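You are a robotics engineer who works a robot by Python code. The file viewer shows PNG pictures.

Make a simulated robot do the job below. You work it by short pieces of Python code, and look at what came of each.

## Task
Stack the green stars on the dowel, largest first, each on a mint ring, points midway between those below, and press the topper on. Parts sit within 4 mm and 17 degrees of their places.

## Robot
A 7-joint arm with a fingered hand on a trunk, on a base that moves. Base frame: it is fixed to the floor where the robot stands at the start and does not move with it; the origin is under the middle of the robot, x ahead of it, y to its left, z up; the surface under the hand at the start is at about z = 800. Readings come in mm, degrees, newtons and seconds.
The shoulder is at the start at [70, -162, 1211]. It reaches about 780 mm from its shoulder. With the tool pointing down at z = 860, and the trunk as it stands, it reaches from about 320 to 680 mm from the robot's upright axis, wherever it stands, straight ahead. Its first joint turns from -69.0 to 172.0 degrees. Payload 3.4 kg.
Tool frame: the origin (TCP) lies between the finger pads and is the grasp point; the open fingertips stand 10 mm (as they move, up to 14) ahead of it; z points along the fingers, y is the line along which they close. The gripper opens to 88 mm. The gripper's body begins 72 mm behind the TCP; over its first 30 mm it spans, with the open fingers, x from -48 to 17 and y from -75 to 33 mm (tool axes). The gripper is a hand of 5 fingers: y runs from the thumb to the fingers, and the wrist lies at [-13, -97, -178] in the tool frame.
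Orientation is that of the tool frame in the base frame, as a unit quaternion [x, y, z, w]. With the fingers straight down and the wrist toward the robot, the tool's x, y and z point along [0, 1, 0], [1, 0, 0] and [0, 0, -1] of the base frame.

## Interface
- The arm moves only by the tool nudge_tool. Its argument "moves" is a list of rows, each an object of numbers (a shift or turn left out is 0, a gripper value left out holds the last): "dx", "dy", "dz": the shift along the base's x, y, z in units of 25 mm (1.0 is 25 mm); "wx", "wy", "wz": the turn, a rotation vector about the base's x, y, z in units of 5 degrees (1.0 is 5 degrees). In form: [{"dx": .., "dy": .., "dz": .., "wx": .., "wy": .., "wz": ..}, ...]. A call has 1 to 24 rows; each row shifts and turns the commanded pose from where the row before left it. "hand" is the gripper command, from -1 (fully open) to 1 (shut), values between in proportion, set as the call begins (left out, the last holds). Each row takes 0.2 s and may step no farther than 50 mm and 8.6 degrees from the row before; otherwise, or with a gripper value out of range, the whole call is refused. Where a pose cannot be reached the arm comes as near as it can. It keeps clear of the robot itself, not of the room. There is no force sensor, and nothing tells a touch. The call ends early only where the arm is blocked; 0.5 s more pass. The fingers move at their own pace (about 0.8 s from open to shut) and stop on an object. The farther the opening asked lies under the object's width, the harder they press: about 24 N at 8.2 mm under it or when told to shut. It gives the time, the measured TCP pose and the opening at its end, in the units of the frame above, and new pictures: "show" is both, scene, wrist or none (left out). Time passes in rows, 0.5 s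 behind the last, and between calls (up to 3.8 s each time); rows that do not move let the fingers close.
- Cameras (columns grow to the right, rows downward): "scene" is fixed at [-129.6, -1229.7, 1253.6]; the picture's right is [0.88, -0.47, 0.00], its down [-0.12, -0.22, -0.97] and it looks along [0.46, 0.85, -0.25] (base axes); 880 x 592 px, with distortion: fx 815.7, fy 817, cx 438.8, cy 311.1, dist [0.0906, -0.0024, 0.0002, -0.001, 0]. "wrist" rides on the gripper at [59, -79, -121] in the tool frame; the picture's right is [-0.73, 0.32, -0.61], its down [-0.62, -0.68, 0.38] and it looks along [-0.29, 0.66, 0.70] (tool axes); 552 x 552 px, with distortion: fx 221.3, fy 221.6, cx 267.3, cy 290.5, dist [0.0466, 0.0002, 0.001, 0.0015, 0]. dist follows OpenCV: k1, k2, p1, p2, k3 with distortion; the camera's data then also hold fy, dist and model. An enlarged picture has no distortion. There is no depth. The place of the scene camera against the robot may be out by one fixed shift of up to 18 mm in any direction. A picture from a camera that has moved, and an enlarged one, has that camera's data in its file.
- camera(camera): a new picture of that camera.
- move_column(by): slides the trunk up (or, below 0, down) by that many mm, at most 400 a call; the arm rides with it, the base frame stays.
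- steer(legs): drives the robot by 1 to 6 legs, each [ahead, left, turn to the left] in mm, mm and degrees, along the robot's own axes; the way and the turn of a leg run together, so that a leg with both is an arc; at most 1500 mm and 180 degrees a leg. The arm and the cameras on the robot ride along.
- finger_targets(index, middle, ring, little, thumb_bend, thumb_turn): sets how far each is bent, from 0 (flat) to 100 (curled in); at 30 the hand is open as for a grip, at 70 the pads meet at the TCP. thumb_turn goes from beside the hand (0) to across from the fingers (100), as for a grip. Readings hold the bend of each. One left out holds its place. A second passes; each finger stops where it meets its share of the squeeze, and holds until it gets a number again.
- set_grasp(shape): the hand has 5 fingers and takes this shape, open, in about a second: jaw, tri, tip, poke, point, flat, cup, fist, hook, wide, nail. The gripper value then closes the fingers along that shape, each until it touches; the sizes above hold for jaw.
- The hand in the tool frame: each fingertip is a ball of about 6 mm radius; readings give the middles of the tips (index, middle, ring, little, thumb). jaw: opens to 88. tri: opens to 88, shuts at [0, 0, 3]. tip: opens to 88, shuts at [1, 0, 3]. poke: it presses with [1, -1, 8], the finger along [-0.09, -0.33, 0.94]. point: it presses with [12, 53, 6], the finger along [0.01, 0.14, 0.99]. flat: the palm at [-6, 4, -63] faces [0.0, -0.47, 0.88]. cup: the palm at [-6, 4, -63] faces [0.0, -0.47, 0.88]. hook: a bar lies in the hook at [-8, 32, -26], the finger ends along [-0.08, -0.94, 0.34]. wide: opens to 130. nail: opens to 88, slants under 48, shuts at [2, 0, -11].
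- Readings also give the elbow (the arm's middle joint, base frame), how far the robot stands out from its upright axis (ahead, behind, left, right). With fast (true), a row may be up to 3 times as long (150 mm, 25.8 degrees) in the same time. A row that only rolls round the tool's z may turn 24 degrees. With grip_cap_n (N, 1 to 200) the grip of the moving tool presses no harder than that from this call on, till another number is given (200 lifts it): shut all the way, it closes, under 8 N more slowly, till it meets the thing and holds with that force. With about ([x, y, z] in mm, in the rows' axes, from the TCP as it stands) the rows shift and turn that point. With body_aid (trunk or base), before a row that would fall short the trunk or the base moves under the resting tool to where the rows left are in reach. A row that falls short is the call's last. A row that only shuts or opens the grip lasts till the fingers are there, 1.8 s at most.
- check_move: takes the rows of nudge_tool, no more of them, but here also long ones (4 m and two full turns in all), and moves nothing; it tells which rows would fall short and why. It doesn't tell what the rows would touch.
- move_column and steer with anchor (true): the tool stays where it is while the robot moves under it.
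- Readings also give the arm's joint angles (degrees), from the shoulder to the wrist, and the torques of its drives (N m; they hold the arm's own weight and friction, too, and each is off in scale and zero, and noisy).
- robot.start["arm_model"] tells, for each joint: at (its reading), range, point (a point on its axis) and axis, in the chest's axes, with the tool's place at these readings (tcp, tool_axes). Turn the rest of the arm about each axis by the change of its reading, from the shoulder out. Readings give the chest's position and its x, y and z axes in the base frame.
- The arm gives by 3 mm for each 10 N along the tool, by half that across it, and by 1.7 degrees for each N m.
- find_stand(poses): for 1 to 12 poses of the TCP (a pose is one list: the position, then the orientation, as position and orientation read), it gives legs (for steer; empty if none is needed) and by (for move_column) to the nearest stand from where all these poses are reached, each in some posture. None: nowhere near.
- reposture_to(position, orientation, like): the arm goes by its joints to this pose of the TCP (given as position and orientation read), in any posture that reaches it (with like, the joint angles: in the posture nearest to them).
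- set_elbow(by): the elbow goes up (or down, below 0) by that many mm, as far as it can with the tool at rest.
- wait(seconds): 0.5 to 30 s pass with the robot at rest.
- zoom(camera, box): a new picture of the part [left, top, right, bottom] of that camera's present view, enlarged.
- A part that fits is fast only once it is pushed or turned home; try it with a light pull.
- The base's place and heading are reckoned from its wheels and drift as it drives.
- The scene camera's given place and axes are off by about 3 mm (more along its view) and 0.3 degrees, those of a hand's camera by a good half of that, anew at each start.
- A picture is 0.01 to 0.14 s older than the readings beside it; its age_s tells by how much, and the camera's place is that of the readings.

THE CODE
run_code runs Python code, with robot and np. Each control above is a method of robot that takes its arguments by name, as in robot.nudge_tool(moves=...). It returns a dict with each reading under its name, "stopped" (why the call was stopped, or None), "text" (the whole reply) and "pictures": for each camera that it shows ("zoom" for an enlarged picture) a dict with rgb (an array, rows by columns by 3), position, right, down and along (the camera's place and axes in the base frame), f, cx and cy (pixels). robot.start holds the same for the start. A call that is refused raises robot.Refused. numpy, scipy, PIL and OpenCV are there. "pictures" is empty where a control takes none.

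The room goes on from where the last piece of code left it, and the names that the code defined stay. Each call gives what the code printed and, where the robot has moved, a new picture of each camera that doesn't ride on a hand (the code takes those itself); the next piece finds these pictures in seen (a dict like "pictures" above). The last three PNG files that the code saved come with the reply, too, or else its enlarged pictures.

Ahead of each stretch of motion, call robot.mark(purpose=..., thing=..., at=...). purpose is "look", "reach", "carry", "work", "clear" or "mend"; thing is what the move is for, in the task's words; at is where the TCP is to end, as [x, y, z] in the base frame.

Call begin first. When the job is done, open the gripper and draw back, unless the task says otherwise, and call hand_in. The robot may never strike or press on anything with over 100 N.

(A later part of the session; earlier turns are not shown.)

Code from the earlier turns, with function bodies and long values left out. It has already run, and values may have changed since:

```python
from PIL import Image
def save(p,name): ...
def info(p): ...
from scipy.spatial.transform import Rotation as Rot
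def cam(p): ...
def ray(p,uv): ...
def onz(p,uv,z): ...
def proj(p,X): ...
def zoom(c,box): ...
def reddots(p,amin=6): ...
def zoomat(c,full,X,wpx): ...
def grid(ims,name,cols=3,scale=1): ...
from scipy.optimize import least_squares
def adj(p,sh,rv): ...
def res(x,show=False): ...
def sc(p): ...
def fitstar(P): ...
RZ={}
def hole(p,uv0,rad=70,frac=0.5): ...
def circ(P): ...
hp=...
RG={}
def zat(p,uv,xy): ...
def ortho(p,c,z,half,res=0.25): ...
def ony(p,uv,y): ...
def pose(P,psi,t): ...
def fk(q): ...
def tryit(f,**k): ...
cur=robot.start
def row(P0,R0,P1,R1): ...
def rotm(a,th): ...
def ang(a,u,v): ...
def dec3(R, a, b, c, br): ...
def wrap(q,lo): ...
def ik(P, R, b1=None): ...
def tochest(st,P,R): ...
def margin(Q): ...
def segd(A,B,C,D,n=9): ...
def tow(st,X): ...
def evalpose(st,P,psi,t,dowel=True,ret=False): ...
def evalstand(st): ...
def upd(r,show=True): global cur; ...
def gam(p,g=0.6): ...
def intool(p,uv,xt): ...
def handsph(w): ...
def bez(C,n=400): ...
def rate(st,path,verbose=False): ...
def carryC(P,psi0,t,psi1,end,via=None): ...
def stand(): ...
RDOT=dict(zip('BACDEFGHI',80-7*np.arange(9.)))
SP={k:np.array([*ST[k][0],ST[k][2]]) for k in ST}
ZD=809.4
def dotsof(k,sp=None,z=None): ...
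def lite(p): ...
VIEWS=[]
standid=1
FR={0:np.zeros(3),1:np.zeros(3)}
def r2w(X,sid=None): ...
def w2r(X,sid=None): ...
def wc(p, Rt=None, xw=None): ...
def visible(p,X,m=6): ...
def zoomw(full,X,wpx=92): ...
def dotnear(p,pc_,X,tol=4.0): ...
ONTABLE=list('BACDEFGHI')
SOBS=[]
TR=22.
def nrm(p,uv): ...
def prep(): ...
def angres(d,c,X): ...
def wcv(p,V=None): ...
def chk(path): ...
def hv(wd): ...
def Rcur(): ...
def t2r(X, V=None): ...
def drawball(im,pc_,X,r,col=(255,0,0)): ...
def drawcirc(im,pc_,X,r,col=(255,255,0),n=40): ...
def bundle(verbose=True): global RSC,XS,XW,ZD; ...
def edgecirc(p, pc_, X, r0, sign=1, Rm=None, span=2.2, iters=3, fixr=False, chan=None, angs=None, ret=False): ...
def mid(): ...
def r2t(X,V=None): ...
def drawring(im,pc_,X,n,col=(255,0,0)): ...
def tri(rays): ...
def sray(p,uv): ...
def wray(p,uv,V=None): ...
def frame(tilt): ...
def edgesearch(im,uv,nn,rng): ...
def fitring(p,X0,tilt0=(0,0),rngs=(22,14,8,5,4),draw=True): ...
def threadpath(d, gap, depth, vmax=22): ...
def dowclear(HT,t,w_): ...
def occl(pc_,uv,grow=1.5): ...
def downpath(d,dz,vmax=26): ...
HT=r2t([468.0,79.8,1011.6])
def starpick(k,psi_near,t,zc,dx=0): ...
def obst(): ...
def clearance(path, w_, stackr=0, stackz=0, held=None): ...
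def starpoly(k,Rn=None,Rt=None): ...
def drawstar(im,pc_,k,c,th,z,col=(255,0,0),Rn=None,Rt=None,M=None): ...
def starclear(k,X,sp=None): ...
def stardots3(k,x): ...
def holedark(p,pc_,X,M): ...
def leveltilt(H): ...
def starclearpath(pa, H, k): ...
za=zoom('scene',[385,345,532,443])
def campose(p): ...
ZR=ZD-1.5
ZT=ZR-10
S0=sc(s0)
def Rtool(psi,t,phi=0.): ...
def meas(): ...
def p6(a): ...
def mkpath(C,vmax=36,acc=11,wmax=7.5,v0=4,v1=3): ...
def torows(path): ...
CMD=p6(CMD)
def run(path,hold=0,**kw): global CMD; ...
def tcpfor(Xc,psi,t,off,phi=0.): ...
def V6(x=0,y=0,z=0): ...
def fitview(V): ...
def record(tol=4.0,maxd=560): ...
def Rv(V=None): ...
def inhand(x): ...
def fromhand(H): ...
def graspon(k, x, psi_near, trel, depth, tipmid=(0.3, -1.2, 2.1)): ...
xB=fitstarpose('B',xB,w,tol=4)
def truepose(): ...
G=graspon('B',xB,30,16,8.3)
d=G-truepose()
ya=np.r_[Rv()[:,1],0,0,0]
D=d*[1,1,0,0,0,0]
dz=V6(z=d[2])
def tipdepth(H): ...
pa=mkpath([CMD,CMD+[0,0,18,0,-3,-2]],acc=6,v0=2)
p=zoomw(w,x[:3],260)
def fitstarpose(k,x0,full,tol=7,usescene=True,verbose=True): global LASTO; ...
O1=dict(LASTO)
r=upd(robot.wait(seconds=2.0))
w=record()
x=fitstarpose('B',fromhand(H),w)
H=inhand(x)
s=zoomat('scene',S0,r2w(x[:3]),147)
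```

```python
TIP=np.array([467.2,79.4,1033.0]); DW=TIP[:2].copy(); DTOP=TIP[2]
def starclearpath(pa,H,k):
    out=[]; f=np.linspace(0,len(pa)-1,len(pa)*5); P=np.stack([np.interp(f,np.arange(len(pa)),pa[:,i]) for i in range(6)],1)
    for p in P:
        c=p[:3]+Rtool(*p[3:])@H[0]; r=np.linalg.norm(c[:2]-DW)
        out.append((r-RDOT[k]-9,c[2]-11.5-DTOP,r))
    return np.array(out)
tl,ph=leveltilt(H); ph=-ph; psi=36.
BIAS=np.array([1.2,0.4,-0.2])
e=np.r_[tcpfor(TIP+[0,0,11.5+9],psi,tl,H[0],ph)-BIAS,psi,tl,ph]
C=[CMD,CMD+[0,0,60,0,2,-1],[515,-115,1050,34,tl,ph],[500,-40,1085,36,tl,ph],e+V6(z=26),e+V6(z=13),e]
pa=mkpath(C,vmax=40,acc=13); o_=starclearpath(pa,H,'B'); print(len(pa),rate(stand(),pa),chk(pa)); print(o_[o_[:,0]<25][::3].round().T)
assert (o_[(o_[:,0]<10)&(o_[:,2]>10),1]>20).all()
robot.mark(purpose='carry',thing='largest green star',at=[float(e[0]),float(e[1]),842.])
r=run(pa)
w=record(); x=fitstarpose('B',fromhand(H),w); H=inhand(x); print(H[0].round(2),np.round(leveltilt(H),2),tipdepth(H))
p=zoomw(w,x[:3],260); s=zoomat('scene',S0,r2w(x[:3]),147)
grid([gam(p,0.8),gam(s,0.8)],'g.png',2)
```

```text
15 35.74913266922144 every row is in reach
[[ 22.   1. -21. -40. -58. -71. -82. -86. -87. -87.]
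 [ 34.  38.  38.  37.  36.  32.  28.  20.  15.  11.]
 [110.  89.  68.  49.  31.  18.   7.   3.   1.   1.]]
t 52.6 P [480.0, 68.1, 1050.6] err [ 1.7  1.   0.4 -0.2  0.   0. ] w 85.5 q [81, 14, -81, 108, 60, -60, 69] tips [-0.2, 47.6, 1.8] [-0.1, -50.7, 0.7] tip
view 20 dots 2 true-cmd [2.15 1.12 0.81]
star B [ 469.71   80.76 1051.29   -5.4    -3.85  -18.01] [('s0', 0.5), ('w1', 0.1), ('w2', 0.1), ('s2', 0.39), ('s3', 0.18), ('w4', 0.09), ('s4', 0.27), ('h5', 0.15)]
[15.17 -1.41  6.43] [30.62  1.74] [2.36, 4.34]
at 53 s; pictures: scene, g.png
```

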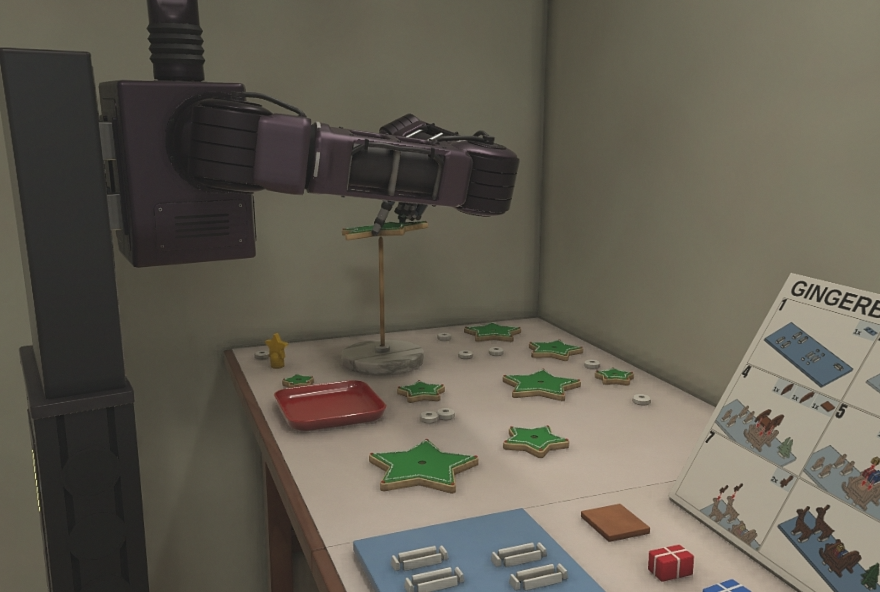

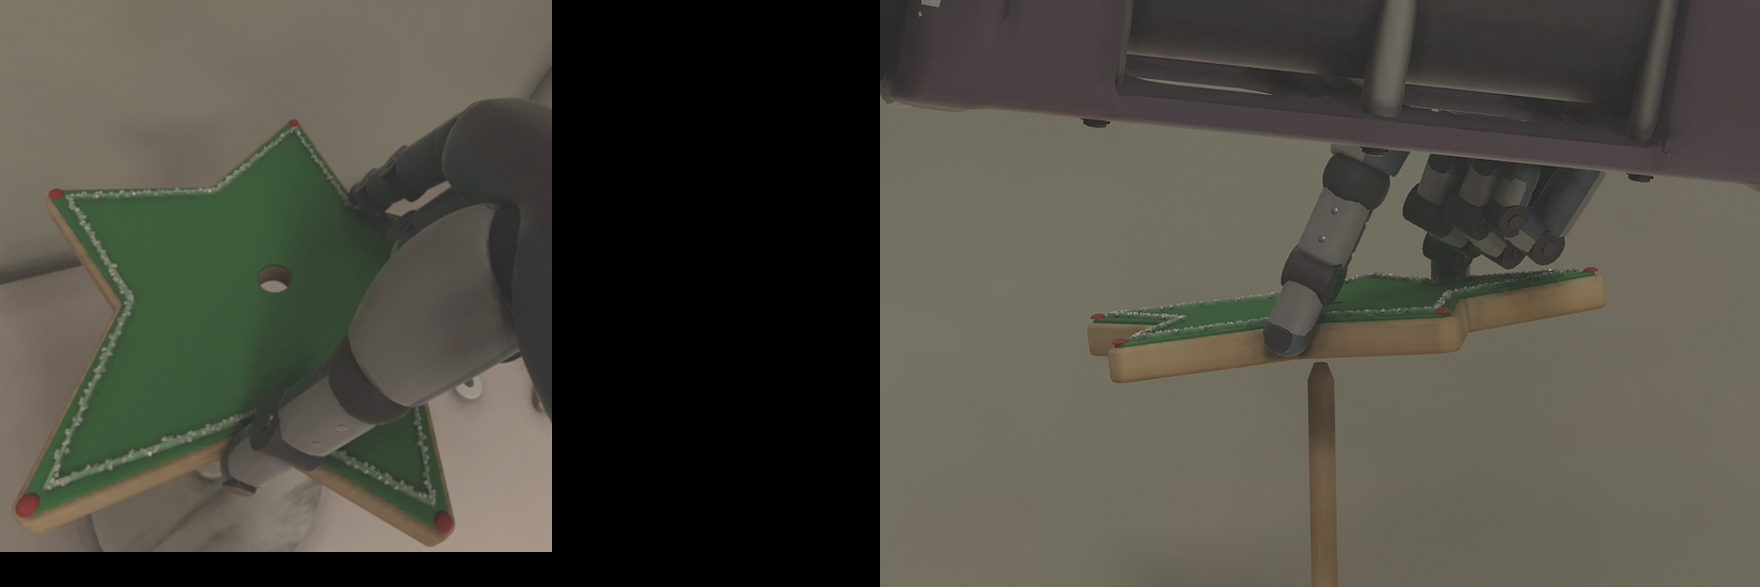

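```python
ZB=823.2
def placepath(Hc,tl,ph,zc_now,zc_end,bias,gap,vmax=30):
    # Hc: mid-hole point in the tool frame; it is put on the dowel's axis and lowered
    psi=CMD[3]; z1=zc_now-max(0,gap-5.5)
    A=np.r_[tcpfor([*DW,z1],psi,tl,Hc,ph)-bias,psi,tl,ph]
    big=max(np.linalg.norm((A-CMD)[:2])/5,abs(A-CMD)[3:].max()/3.5); n=int(np.clip(np.ceil(big),1,4))
    P=[CMD+(A-CMD)*a for a in np.linspace(0,1,n+1)]
    z=0; tot=z1-zc_end
    for v in [2.5,4,5,7,11,16,22]+[vmax]*20:
        v=min(v,max(2.0,np.sqrt(2*5*(tot-z))*0.72))
        if z+v>tot-1: P.append(A-V6(z=tot)); break
        z+=v; P.append(A-V6(z=z))
    return np.array(P)
tl,ph=leveltilt(H); ph=-ph; Hc=H[0]-H[1][:,2]*6.2; zc=t2r(Hc)[2]
pa=placepath(Hc,tl,ph,zc,ZB+10+5.3,np.array([1.6,0.7,0.3]),zc-5.3-DTOP); print(len(pa),(pa[:4]-pa[0]).round(1),np.diff(pa[:,2]).round(1),chk(pa))
r=run(pa)
w=record(); x=fitstarpose('B',fromhand(H),w); H2=inhand(x); print(H2[0].round(2),np.round(leveltilt(H2),2),tipdepth(H2))
p=zoomw(w,x[:3],260); s=zoomat('scene',S0,r2w(x[:3]),147)
grid([gam(p,0.8),gam(s,0.8)],'g.png',2)
```

```text
19 [[ 0.   0.   0.   0.   0.   0. ]
 [-1.  -0.4 -1.3  0.   3.3  0. ]
 [-1.9 -0.7 -2.7  0.   6.6  0. ]
 [-1.9 -0.7 -5.2  0.   6.6  0. ]] [ -1.3  -1.3  -2.5  -4.   -5.   -7.  -11.  -16.  -22.  -26.7 -24.  -21.2 -18.5 -15.7 -12.8  -9.9  -6.8  -2.2] every row is in reach
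t 56.4 P [476.2, 65.8, 843.1] err [-0.2 -0.6  0.9  0.  -0.1 -0. ] w 80.2 q [56, 15, -90, 90, 45, -35, 59] tips [-0.2, 47.6, 1.8] [0.5, -49.1, 1.4] tip
view 21 dots 5 true-cmd [ 1.4  -0.04  1.3 ]
star B [467.7   78.77 845.26   0.29   0.25 -17.38] [('s0', 0.62), ('w2', 0.01), ('s2', 0.64), ('s3', 0.3), ('w4', 0.05), ('s4', 0.34), ('h5', 0.29)]
[14.65 -0.78  6.69] [30.36  1.77] [1.79, 4.08]
at 56 s; pictures: scene, g.png
```

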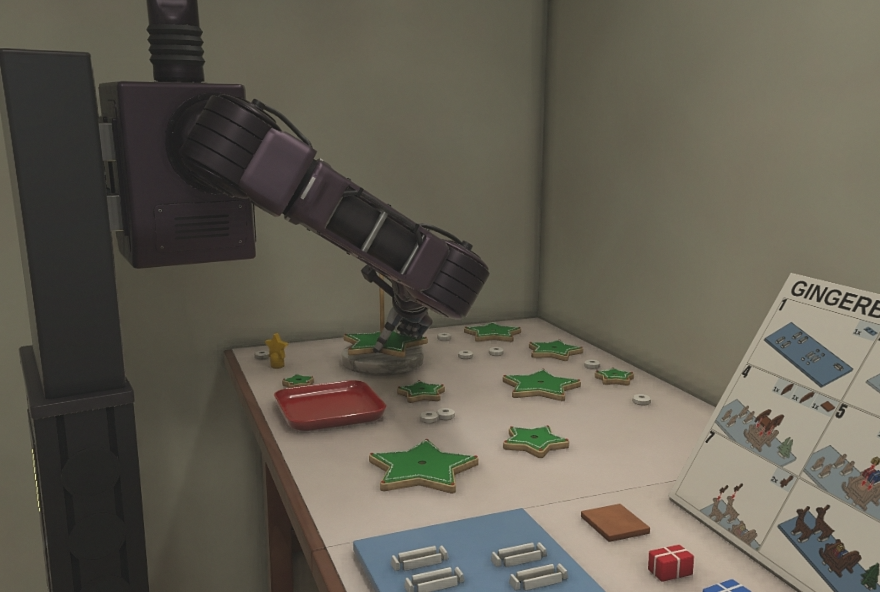

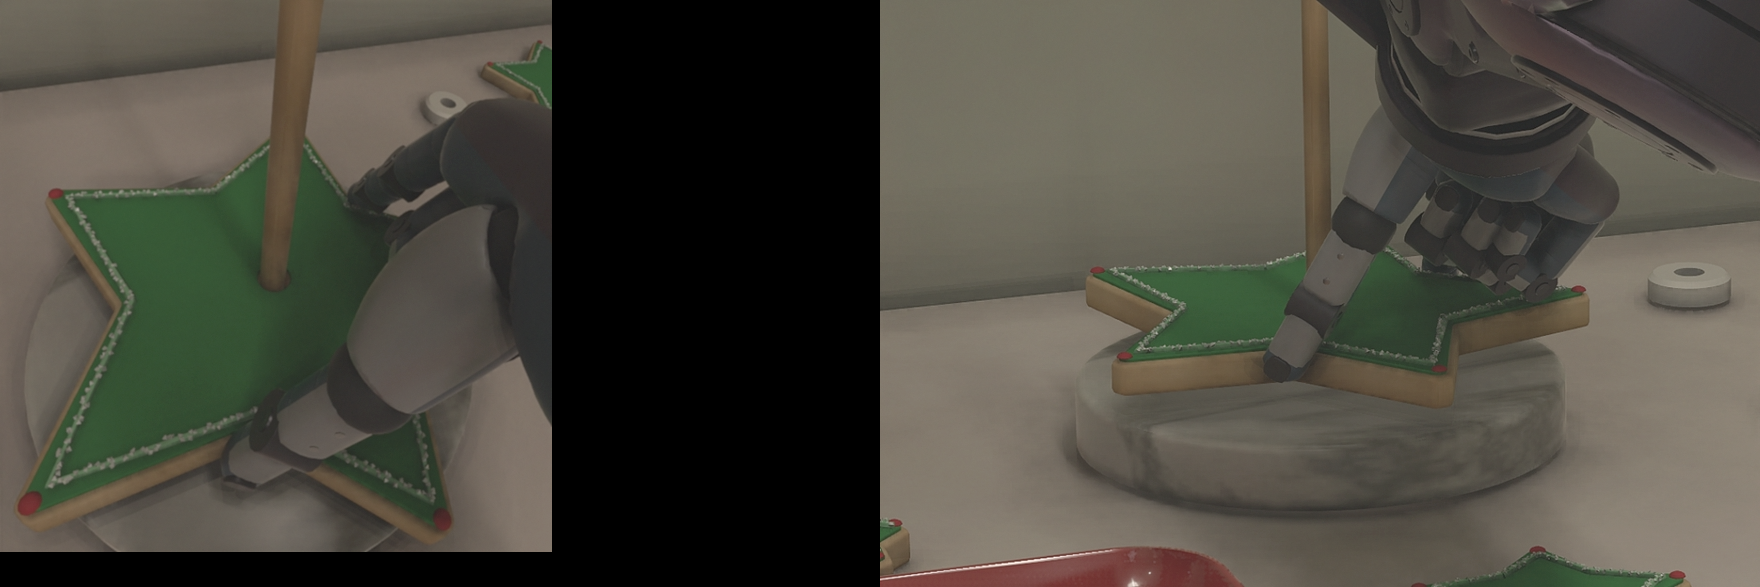

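```python
robot.mark(purpose='clear',thing='largest green star',at=[510.,20.,880.])
r=run([CMD],hold=1,hand=-1)
w=record(); x=fitstarpose('B',x,w); print(tipdepth(inhand(x))); PLACED={'B':x.copy()}
def rescan_star(k,tol=9):
    for it in range(2):
        D=dotsof(k); P=[]
        p=zoomat('scene',S0,D.mean(0),147); d=reddots(p,15); Q=onz(sc(p),d[:,:2],ZD)
        for X in D:
            e=np.linalg.norm(Q-X,axis=1)
            if e.min()<tol: P.append(Q[e.argmin()])
        c,rr,th,er=fitstar(P); th=th+72*np.round((SP[k][2]-th)/72); print(k,len(P),(np.r_[c,th]-SP[k]).round(2),round(rr,2),round(er,2))
        SP[k]=np.r_[c,th]; tol=4
SP0={k:v.copy() for k,v in SP.items()}
rescan_star('G',14)
for k in 'ACF': rescan_star(k); SP[k]=SP0[k].copy()
def rescan_ring(k,X=None):
    X=np.r_[RG[k],ZR] if X is None else X
    p=zoomat('scene',S0,X,74); c=hole(p,proj(sc(p),X),55,0.6); cc,rr=circ(onz(sc(p),c,ZR)); print(k,cc.round(1),round(2*rr,2),(cc-RG[k]).round(1)); RG[k]=cc; return p
for k in RZ:
    c=hole(RZ[k],np.array(hp[k])/0.6,55,0.6); RG[k]=circ(onz(sc(RZ[k]),c,ZR))[0]
rescan_ring('r9',onz(sc(za),(264,414),ZR)); p=rescan_ring('r8',onz(sc(za),(362,394),ZR))
s=zoomat('scene',S0,r2w(x[:3]),147); grid([gam(p,.8),gam(s,.8)],'g.png',2)
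```

```text
t 57.2 P [475.8, 65.6, 842.9] err [-0.6 -0.8  0.7  0.   0.1  0.1] w 84.1 q [56, 15, -90, 90, 45, -35, 59] tips [-0.2, 49.2, 2.3] [0.0, -54.2, -2.0] tip
view 22 dots 5 true-cmd [ 0.99 -0.2   1.06]
star B [466.51  77.75 845.2    0.28  -0.09 -17.25] [('s0', 0.65), ('w2', 0.01), ('s2', 0.65), ('s3', 0.34), ('w4', 0.04), ('s4', 0.3), ('h5', 0.26)]
[2.65, 1.53]
G 5 [-8.39  1.16 -1.02] 37.78 0.22
G 5 [-0.13 -0.07  0.03] 37.79 0.2
A 5 [-0.01 -0.02  0.  ] 72.67 0.14
A 5 [ 0. -0. -0.] 72.67 0.13
C 5 [-0.09 -0.07 -0.03] 65.79 0.28
C 5 [ 0.01 -0.    0.  ] 65.78 0.29
F 5 [ 0.03  0.05 -0.03] 44.66 0.07
F 5 [-0.  0. -0.] 44.65 0.07
r9 [ 408.8 -211.2] 10.7 [-2.3 -0.3]
r8 [ 437.2 -211.1] 10.36 [-25.5 -14.3]
at 57 s; pictures: scene, g.png
```

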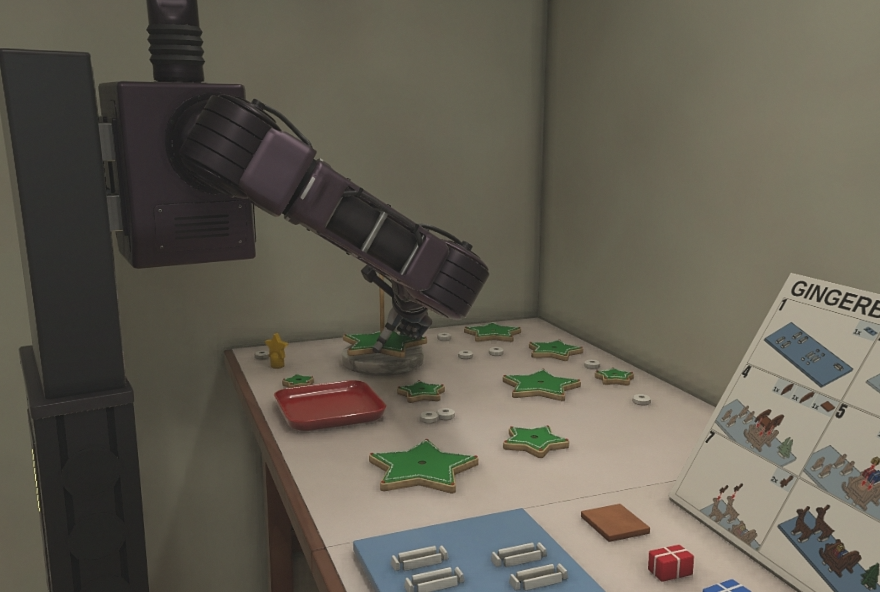

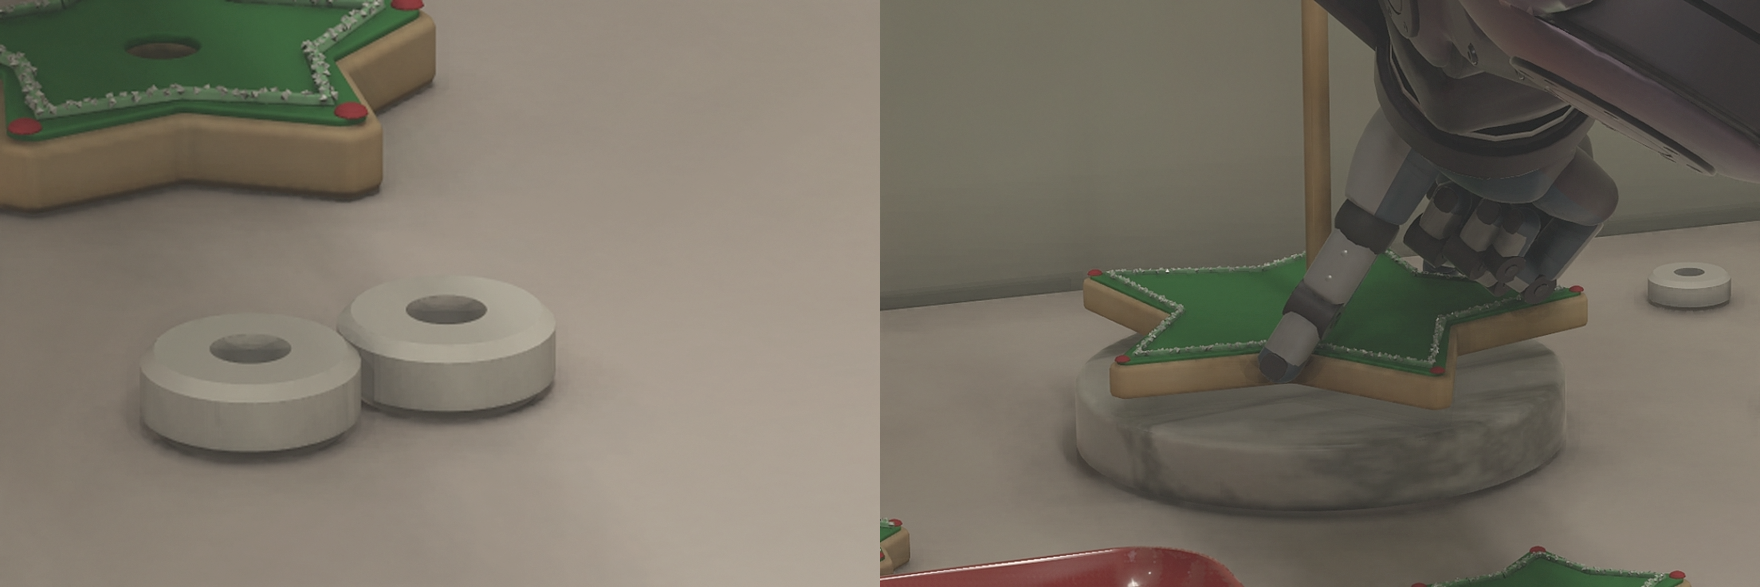

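```python
for V in VIEWS: V['obs']=[o for o in V['obs'] if o[2][0]!='G']; V.pop('d',None)
SOBS=[o for o in SOBS if o[2][0]!='G']
pG=zoomat('scene',S0,dotsof('G').mean(0),147)
for j,X in enumerate(dotsof('G')):
    uv=dotnear(pG,sc(pG),X,3)
    if uv is not None: SOBS.append((lite(pG),uv,('G',j)))
SDIR=np.array([nrm(p,uv) for p,uv,_ in SOBS]); ONTABLE.append('G')
def sidev(psi): return np.array([np.sin(np.radians(psi)),-np.cos(np.radians(psi)),0])
RMID=np.array([0.5,-0.3,2.6])
STACK=[('B',845.2)]
def stackclear(path,w_):
    # least clearance of the hand from the stack (discs) and the table
    S=handsph(w_); Pth=np.array(path); f=np.linspace(0,len(Pth)-1,(len(Pth)-1)*4+1); Pth=np.stack([np.interp(f,np.arange(len(Pth)),Pth[:,i]) for i in range(6)],1); out=[]
    for p in Pth:
        X=p[:3]+S[:,:3]@Rtool(*p[3:]).T; rad=np.linalg.norm(X[:,:2]-DW,axis=1); m=1e9
        for R_,z in [(RDOT[k]+4,z) for k,z in STACK]+[(76,ZB)]:
            m=min(m,(np.hypot(np.maximum(0,rad-R_),np.maximum(0,X[:,2]-z))-S[:,3]).min())
        out.append(m)
    return np.array(out)
def clearance(path,w_):
    S=handsph(w_); out=[]; Pth=np.array(path); f=np.linspace(0,len(Pth)-1,(len(Pth)-1)*4+1); Pth=np.stack([np.interp(f,np.arange(len(Pth)),Pth[:,i]) for i in range(6)],1)
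    for p in Pth:
        X=p[:3]+S[:,:3]@Rtool(*p[3:]).T; rad=np.linalg.norm(X[:,:2]-DW,axis=1)
        out.append((np.hypot(rad,np.maximum(0,X[:,2]-DTOP))-S[:,3]-4).min())
    return np.array(out)
def report(pa,w_):
    c=clearance(pa,w_); s=stackclear(pa,w_)
    print('rows',len(pa)-1,'margin',round(rate(stand(),pa)),chk(pa)); print(' dowel',c[::4].round().astype(int).tolist()); print(' stack',s[::4].round().astype(int).tolist()); print(' z',pa[:,2].round().astype(int).tolist())
def ringhover(k,psi,h=14): return np.r_[tcpfor(w2r([*RG[k],ZT+6.2+h]),psi,TR,RMID),psi,TR,0]
e=ringhover('r8',68); sv=sidev(CMD[3])
C=[CMD,CMD+V6(z=16),CMD+V6(*(sv*12+[0,0,28])),[*(CMD[:3]+sv*75+[0,0,34]),42,26,0],[e[0]+15,e[1]+60,872,62,TR,0],e+V6(z=22),e]
pa=mkpath(C); report(pa,90)
```

```text
rows 13 margin 29 every row is in reach
 dowel [23, 24, 35, 60, 74, 88, 107, 131, 158, 187, 211, 227, 233, 234]
 stack [-6, -6, 9, 16, 20, 24, 36, 56, 80, 108, 131, 147, 154, 155]
 z [842, 851, 865, 872, 874, 874, 874, 871, 868, 861, 852, 841, 830, 823]
at 57 s; pictures: scene, 858_zoom.png
```

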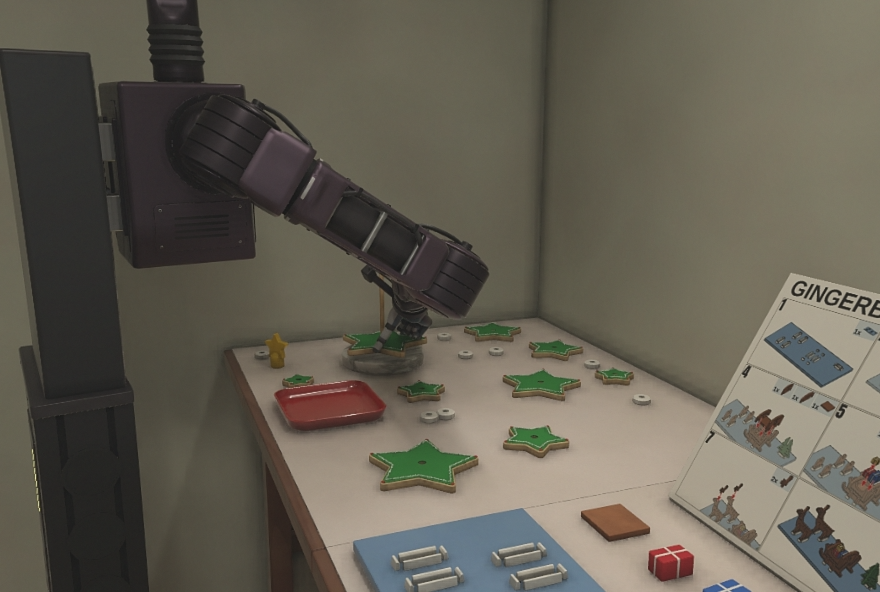

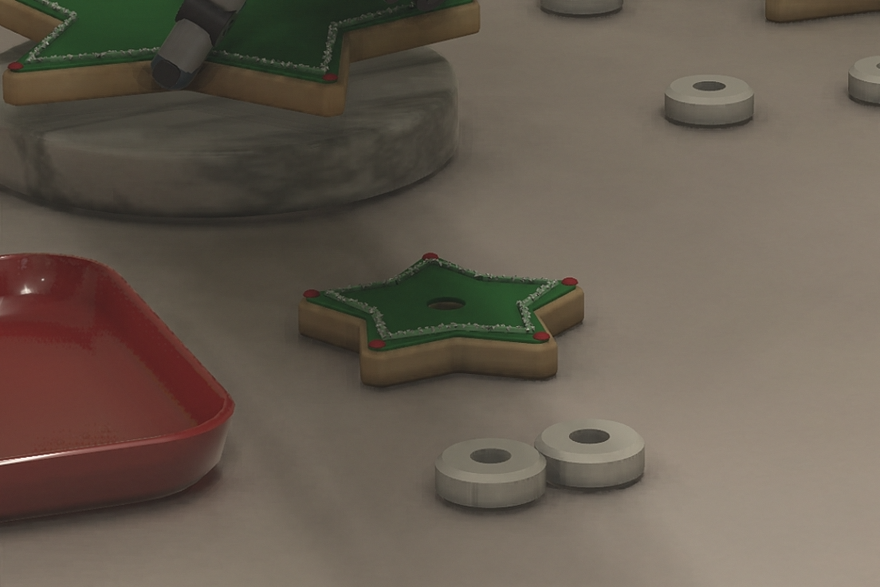

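```python
def pickring(k,show=True):
    global HT,w
    w=record(); X=w2r([*RG[k],ZR]); p=zoomw(w,X,92)
    Xr,rr,inl=edgecirc(p,wcv(p),X,5.15,span=3); print('ring',k,Xr.round(2),'vs scene',(Xr-X).round(2),round(rr,2),inl)
    assert inl>0.6 and abs(rr-5.15)<0.3
    d=np.r_[Xr[:2],ZT+6.1]-t2r(RMID); print('shift',d.round(2))
    pa=mkpath([CMD,CMD+V6(d[0],d[1],d[2]*0.4),CMD+V6(*d)],acc=6,v0=2,v1=2)
    run(pa,hand=hv(42),grip_cap_n=8)
    run([CMD],hold=1,hand=1)
    w=record(); p=zoomw(w,Xr,56); Xf,nf,inl,im=fitring(p,Xr); HT=r2t(Xf)
    print('held',Xf.round(2),nf.round(3),round(inl,2),'tool',HT.round(2),'tips under top',[round(float(Xf[2]-t2r(cur['fingertips'][j])[2]),2) for j in (0,4)])
    if show:
        s=zoomat('scene',S0,r2w(Xr),74); grid([im,gam(s,0.8)],'g.png',2)
robot.mark(purpose='reach',thing='mint ring',at=[float(a) for a in (e-V6(z=14))[:3]])
r=run(pa)
pickring('r8')
```

```text
t 60.2 P [439.5, -213.4, 824.1] err [ 1.2 -0.1  0.7 -0.3  0.1  0. ] w 80.0 q [60, 52, -93, 98, 110, -42, -36] tips [0.1, 48.4, 2.5] [-0.1, -50.8, 0.9] tip
view 23 dots 16 true-cmd [-0.14  0.71  1.43]
ring r8 [ 436.94 -212.63  811.03] vs scene [0.07 0.46 0.  ] 5.16 0.9722222222222222
shift [  0.21  -0.26 -15.53]
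t 62.4 P [438.4, -213.7, 810.8] err [-0.1 -0.1  2.9 -0.3  0.1  0. ] w 45.1 q [59, 51, -95, 95, 111, -40, -39] tips [-0.1, 28.3, 2.8] [1.0, -29.3, 1.9] tip
t 63.2 P [437.9, -211.7, 810.0] err [-0.6  1.9  2.1 -0.3  0.1  0.1] w 28.1 q [59, 51, -95, 95, 111, -40, -39] tips [0.1, 16.9, 1.5] [0.9, -18.1, 1.7] tip
view 24 dots 16 true-cmd [-0.94  1.4   1.43]
held [ 437.41 -212.23  810.18] [ 0.    -0.026  1.   ] 0.86 tool [ 0.45 -0.09 -0.71] tips under top [2.24, 2.01]
at 63 s; pictures: scene, g.png
```

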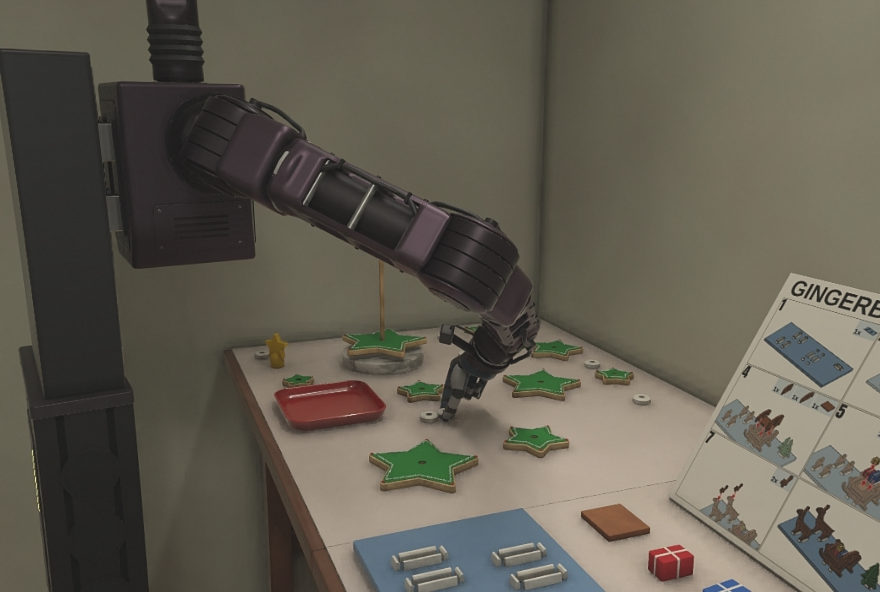

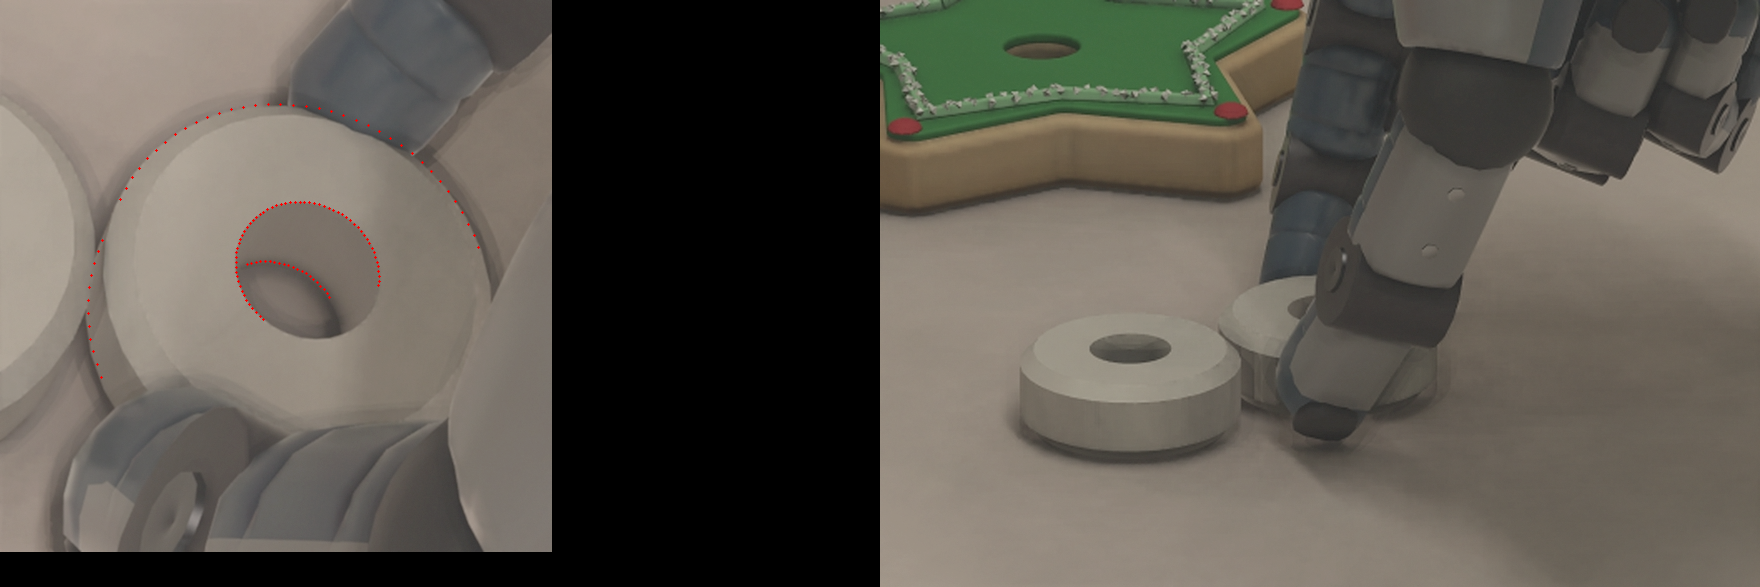

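```python
BIAS=np.array([1.3,0.5,0.])
def carrypath(e,via=None,lift=50,vmax=40,acc=12,over=24):
    u=(CMD[:2]-e[:2]); L=np.linalg.norm(u); u/=L
    mixo=lambda a:CMD[3:]+(e[3:]-CMD[3:])*a
    C=[CMD,CMD+V6(z=lift)]
    C+=via if via is not None else [np.r_[e[:2]+u*min(L*0.9,max(L*0.55,160)),e[2]+over*0.5,mixo(0.7)]]
    C+=[np.r_[e[:2]+u*min(70,L*0.4),e[2]+over*1.2,mixo(0.97)],e+V6(z=over*0.9),e+V6(z=over*0.45),e]
    return mkpath(C,vmax=vmax,acc=acc)
def ringoverhover(psi): return np.r_[tcpfor(TIP+[0,0,10+8],psi,TR,HT)-BIAS,psi,TR,0]
def checkring():
    global HT,w,NT
    w=record(); Xh=t2r(HT); p=zoomw(w,Xh,56); Xf,nf,inl,im=fitring(p,Xh)
    print('ring',Xf.round(2),'off tip',(Xf-nf*5-TIP).round(2),nf.round(3),round(inl,2),'tool',r2t(Xf).round(2),'was',HT.round(2))
    assert inl>0.6
    HT=r2t(Xf); NT=Rv().T@nf
    sr=zoomat('scene',S0,r2w(Xf)-[0,0,10],50); im3=gam(sr,0.7).copy(); drawring(im3,sc(sr),r2w(Xf),nf); drawcirc(im3,sc(sr),r2w(TIP),2.1); drawcirc(im3,sc(sr),r2w(TIP)-[0,0,20],4)
    grid([im,im3],'g.png',2)
e=ringoverhover(58); pa=carrypath(e,over=18); report(pa,23)
robot.mark(purpose='carry',thing='mint ring',at=[float(e[0]),float(e[1]),854.])
r=run(pa); checkring()
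```

```text
rows 15 margin 29 every row is in reach
 dowel [261, 260, 256, 244, 227, 207, 185, 163, 138, 110, 79, 48, 26, 19, 16, 11]
 stack [182, 183, 180, 171, 161, 156, 159, 168, 182, 197, 210, 214, 213, 210, 202, 195]
 z [808, 818, 838, 868, 902, 935, 966, 996, 1025, 1049, 1065, 1069, 1068, 1065, 1057, 1050]
t 66.6 P [467.9, 77.7, 1050.8] err [ 1.8 -1.2  0.6  0.   0.  -0.3] w 23.6 q [92, 11, -93, 97, 91, -44, 36] tips [0.3, 17.3, 3.4] [0.5, -17.4, 2.0] tip
view 25 dots 6 true-cmd [ 1.93 -0.79  0.09]
ring [ 467.89   77.89 1050.75] off tip [ 0.77 -1.54 12.75] [-0.017  0.005  1.   ] 0.91 tool [ 0.17 -0.25 -0.46] was [ 0.45 -0.09 -0.71]
at 67 s; pictures: scene, g.png
```

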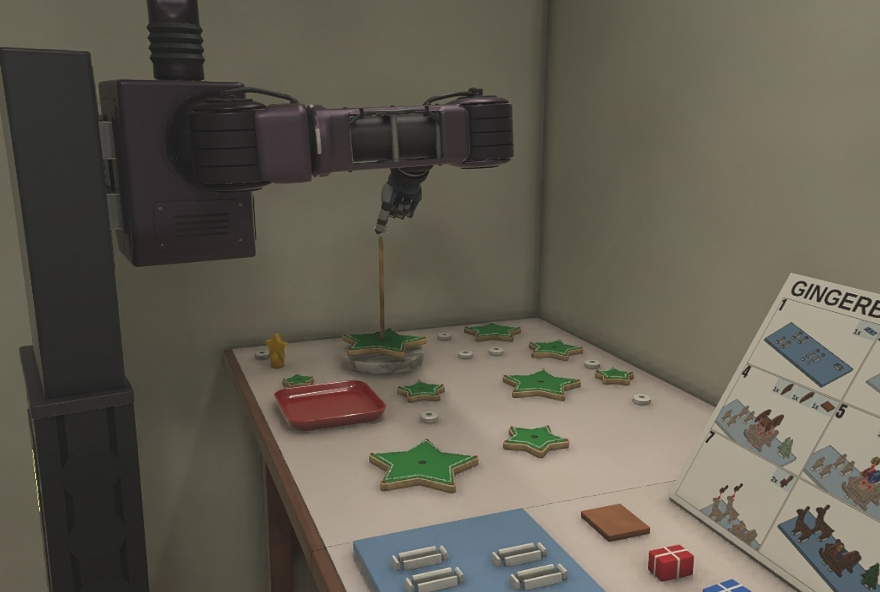

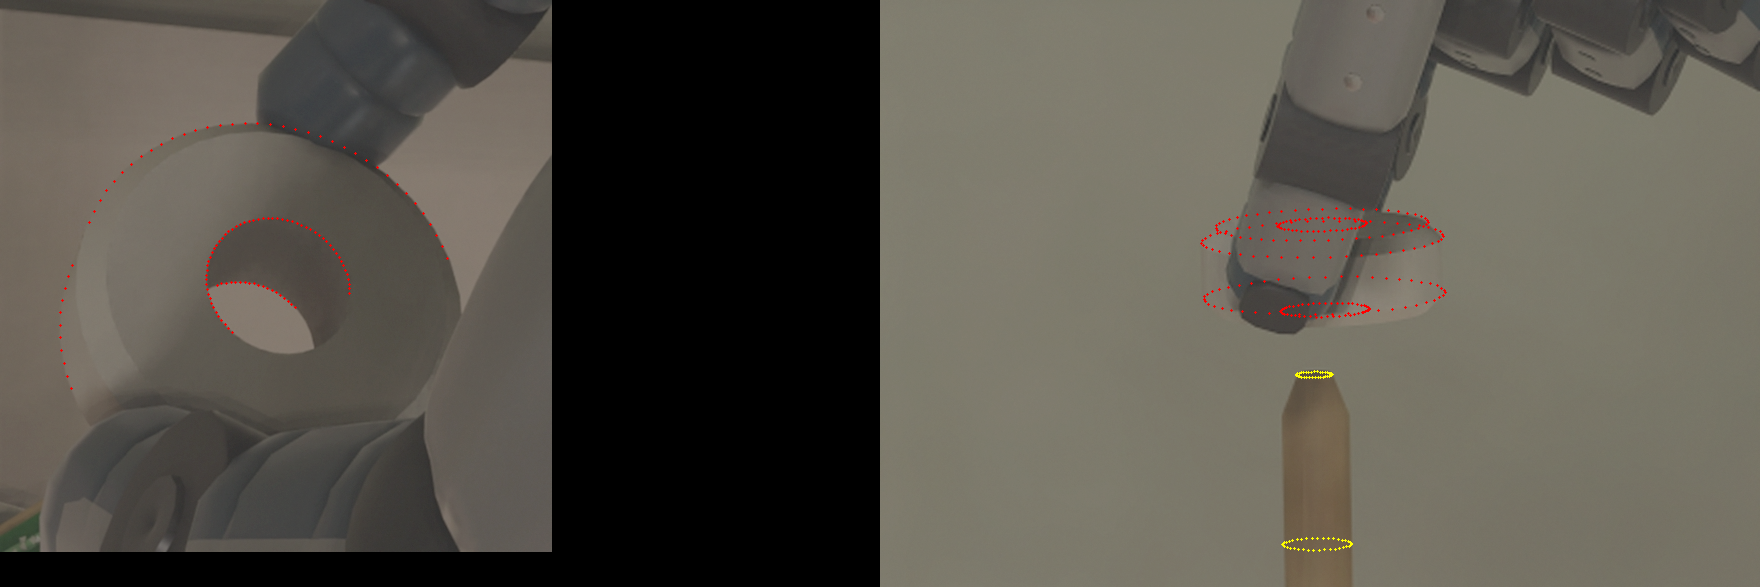

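```python
def placering(zbottom,bias):
    up=Rtool(0,TR).T@[0,0,1.]; Hc=HT-NT*5; zc=t2r(Hc)[2]
    pa=placepath(Hc,TR,0,zc,zbottom+5,np.array(bias),zc-5-DTOP); print(len(pa),(pa[1]-pa[0]).round(1),chk(pa))
    run(pa)
placering(844.3,[1.4,-0.1,0.])
w=record(); Xh=t2r(HT); print(Xh)
pr=zoomw(w,Xh+[0,0,8],80); sr=zoomat('scene',S0,r2w(Xh),120)
grid([gam(pr,0.7),gam(sr,0.7)],'g.png',2)
for ps in (-32.3,39.7):
    print(ps,evalpose(stand(),(320,-372,808),ps,20,True,True))
```

```text
17 [-0.2  0.9 -2.2  0.   0.   0. ] every row is in reach
t 70.2 P [466.4, 81.0, 854.3] err [ 0.6  1.2  0.5  0.   0.  -0.3] w 23.6 q [71, 7, -105, 83, 77, -29, 28] tips [0.3, 17.3, 3.4] [0.3, -18.7, 2.6] tip
view 26 dots 0 true-cmd [0.67 1.34 0.08]
[466.39567771  80.88657184 854.37582842]
-32.3 (np.float64(14.350822579199544), array([-49.04443118,  62.92851532, -10.08037936, 134.43278495, -16.34236645, -50.21528325, 111.64279478]), array([  34.58872825, -542.40984671, 1097.17658194]))
39.7 (np.float64(25.371142087380463), array([-35.44305695,  52.81025037,  10.71261128, 112.25911033,  89.4719916 , -55.62885791, -37.96012978]), array([  42.70797419, -519.0024548 , 1048.46754203]))
at 70 s; pictures: scene, g.png
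```

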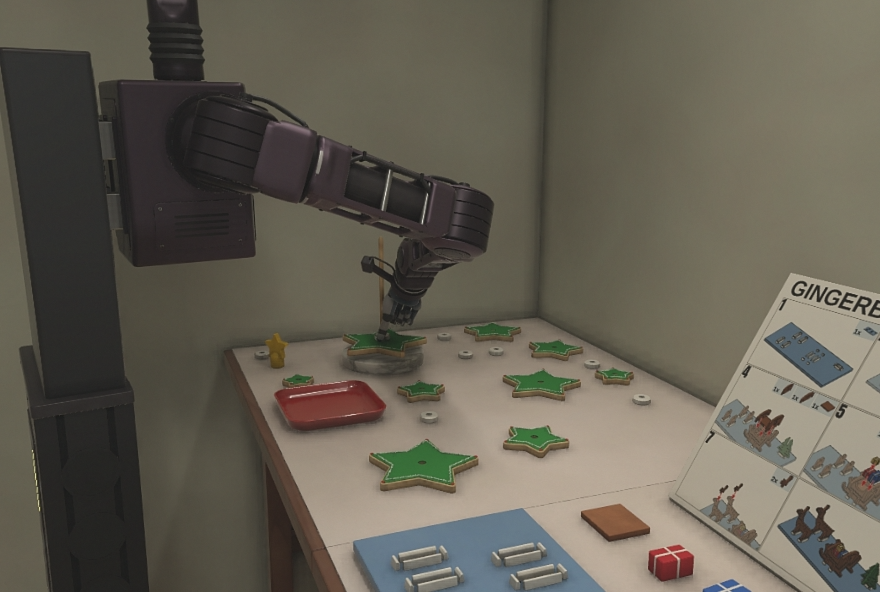

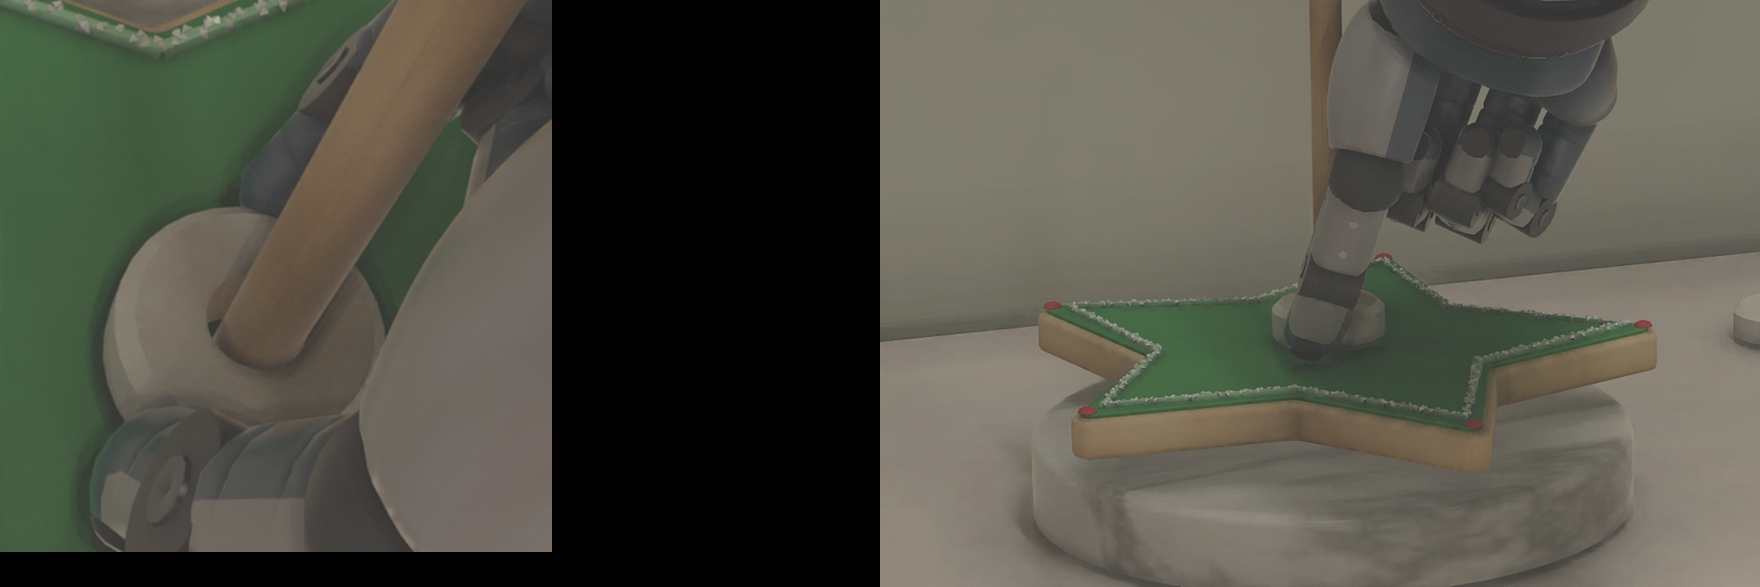

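```python
def xtable(k): return np.r_[w2r([*SP[k][:2],ZD]),0,0,SP[k][2]-FR[standid][2]]
def leave(e,via,rise=16,out=70,top=30,**kw):
    sv=sidev(CMD[3])
    C=[CMD,CMD+V6(z=rise*0.8),CMD+V6(*(sv*14+[0,0,rise+6])),CMD+V6(*(sv*out+[0,0,top]))]+via+[e+V6(z=24),e]
    return mkpath(C,v0=1,**kw)
def chklong(poses):
    poses=[p6(p) for p in poses]; r=tryit(robot.check_move,moves=torows(poses)); return r.get('would fall short',r['text'].split('\n')[0])
for pn in (40,-32):
    G=graspon('A',xtable('A'),pn,20,5.5); e=G+V6(z=16); print(G.round(1))
    pa=leave(e,[[470,-260,875,(58+pn)/2,21,0],[e[0]+30,e[1]+10,868,pn,20,0]]); report(pa,88)
    top=np.array([484,72,1055,72,24,0])
    print('  back:',chklong(list(pa[::2])+[G,G+V6(z=30),[440,-300,900,(pn+72)/2,20,0],[520,-130,1060,65,22,0],top,top-V6(z=190)]))
```

```text
[ 332.3 -371.7  808.9   39.5   20.     0. ]
rows 20 margin 20 every row is in reach
 dowel [4, 5, 15, 40, 55, 69, 91, 118, 147, 177, 209, 240, 272, 302, 332, 360, 386, 405, 415, 418, 418]
 stack [-2, 5, 16, 23, 26, 26, 30, 48, 74, 102, 132, 163, 194, 224, 254, 282, 307, 326, 336, 339, 339]
 z [854, 860, 872, 878, 881, 881, 881, 880, 879, 878, 877, 876, 875, 873, 871, 869, 864, 857, 844, 831, 825]
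  back: every row is in reach
[ 313.  -374.3  808.9  -32.5   20.    -0. ]
rows 21 margin 1 every row is in reach
 dowel [4, 5, 15, 40, 57, 74, 99, 129, 161, 194, 229, 264, 299, 332, 351, 367, 382, 398, 413, 423, 426, 426]
 stack [-2, 5, 16, 23, 26, 26, 35, 58, 87, 118, 152, 186, 221, 254, 284, 310, 329, 348, 365, 369, 368, 366]
 z [854, 860, 872, 878, 881, 881, 881, 880, 879, 878, 877, 876, 875, 874, 872, 870, 868, 864, 856, 844, 831, 825]
  back: every row is in reach
at 70 s; pictures: scene
```

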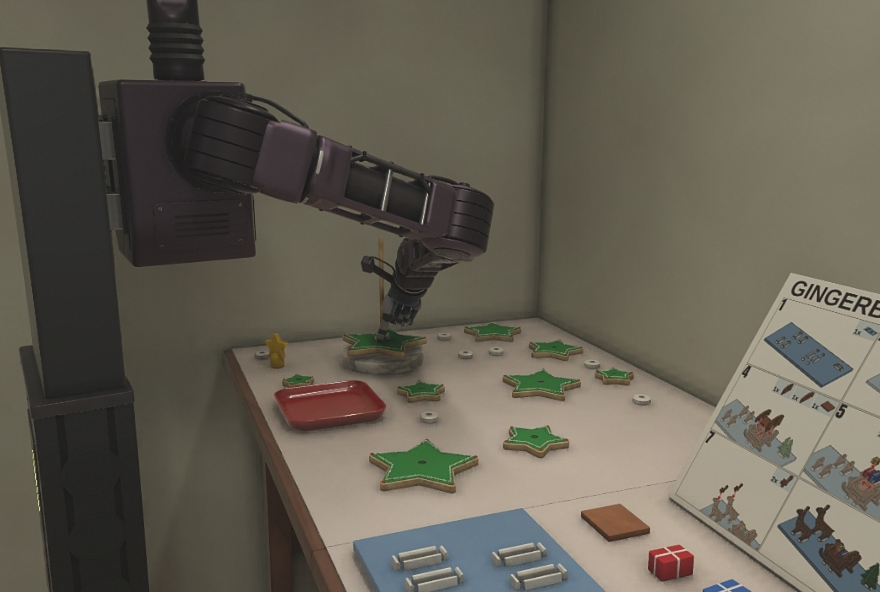

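```python
def withrelease(pa): return np.vstack([pa[0],pa[0]+V6(z=0.6),pa[1:]])
G=graspon('A',xtable('A'),40,18,5.5); e=G+V6(z=16)
pa=withrelease(leave(e,[[470,-260,875,49,20,0],[e[0]+30,e[1]+10,868,40,18,0]]))
robot.mark(purpose='reach',thing='second green star',at=[float(a) for a in G[:3]])
r=run(pa,hand=-1)
def lookstar(k):
    global w,xk
    if k in ONTABLE: pass
    w=record(); xk=xtable(k)
    p=zoomw(w,xk[:3],int(np.clip(RDOT[k]*3.4,120,260))); im=gam(p,0.8).copy(); drawstar(im,wcv(p),k,xk[:3],xk[5],ZT+8.5)
    for j in (0,4): drawball(im,wcv(p),t2r(cur['fingertips'][j]),6)
    s=zoomat('scene',S0,r2w(xk[:3]),147); grid([im,gam(s,0.8)],'g.png',2)
    print('dots of',k,'seen',sum(o[2][0]==k for o in VIEWS[-1]['obs']),'clear',[round(starclear(k,t2r(cur['fingertips'][j])),2) for j in (0,4)])
lookstar('A')
```

```text
t 80.3 P [331.3, -371.9, 825.7] err [-1.  -0.2  0.8  0.  -0.  -0.1] w 83.1 q [56, 89, -108, 116, 123, -15, -50] tips [0.5, 49.3, 2.4] [0.0, -49.6, 1.4] tip
view 27 dots 18 true-cmd [-0.58  0.95 -0.1 ]
dots of A seen 3 clear [1.3, 0.1]
at 80 s; pictures: scene, g.png
```

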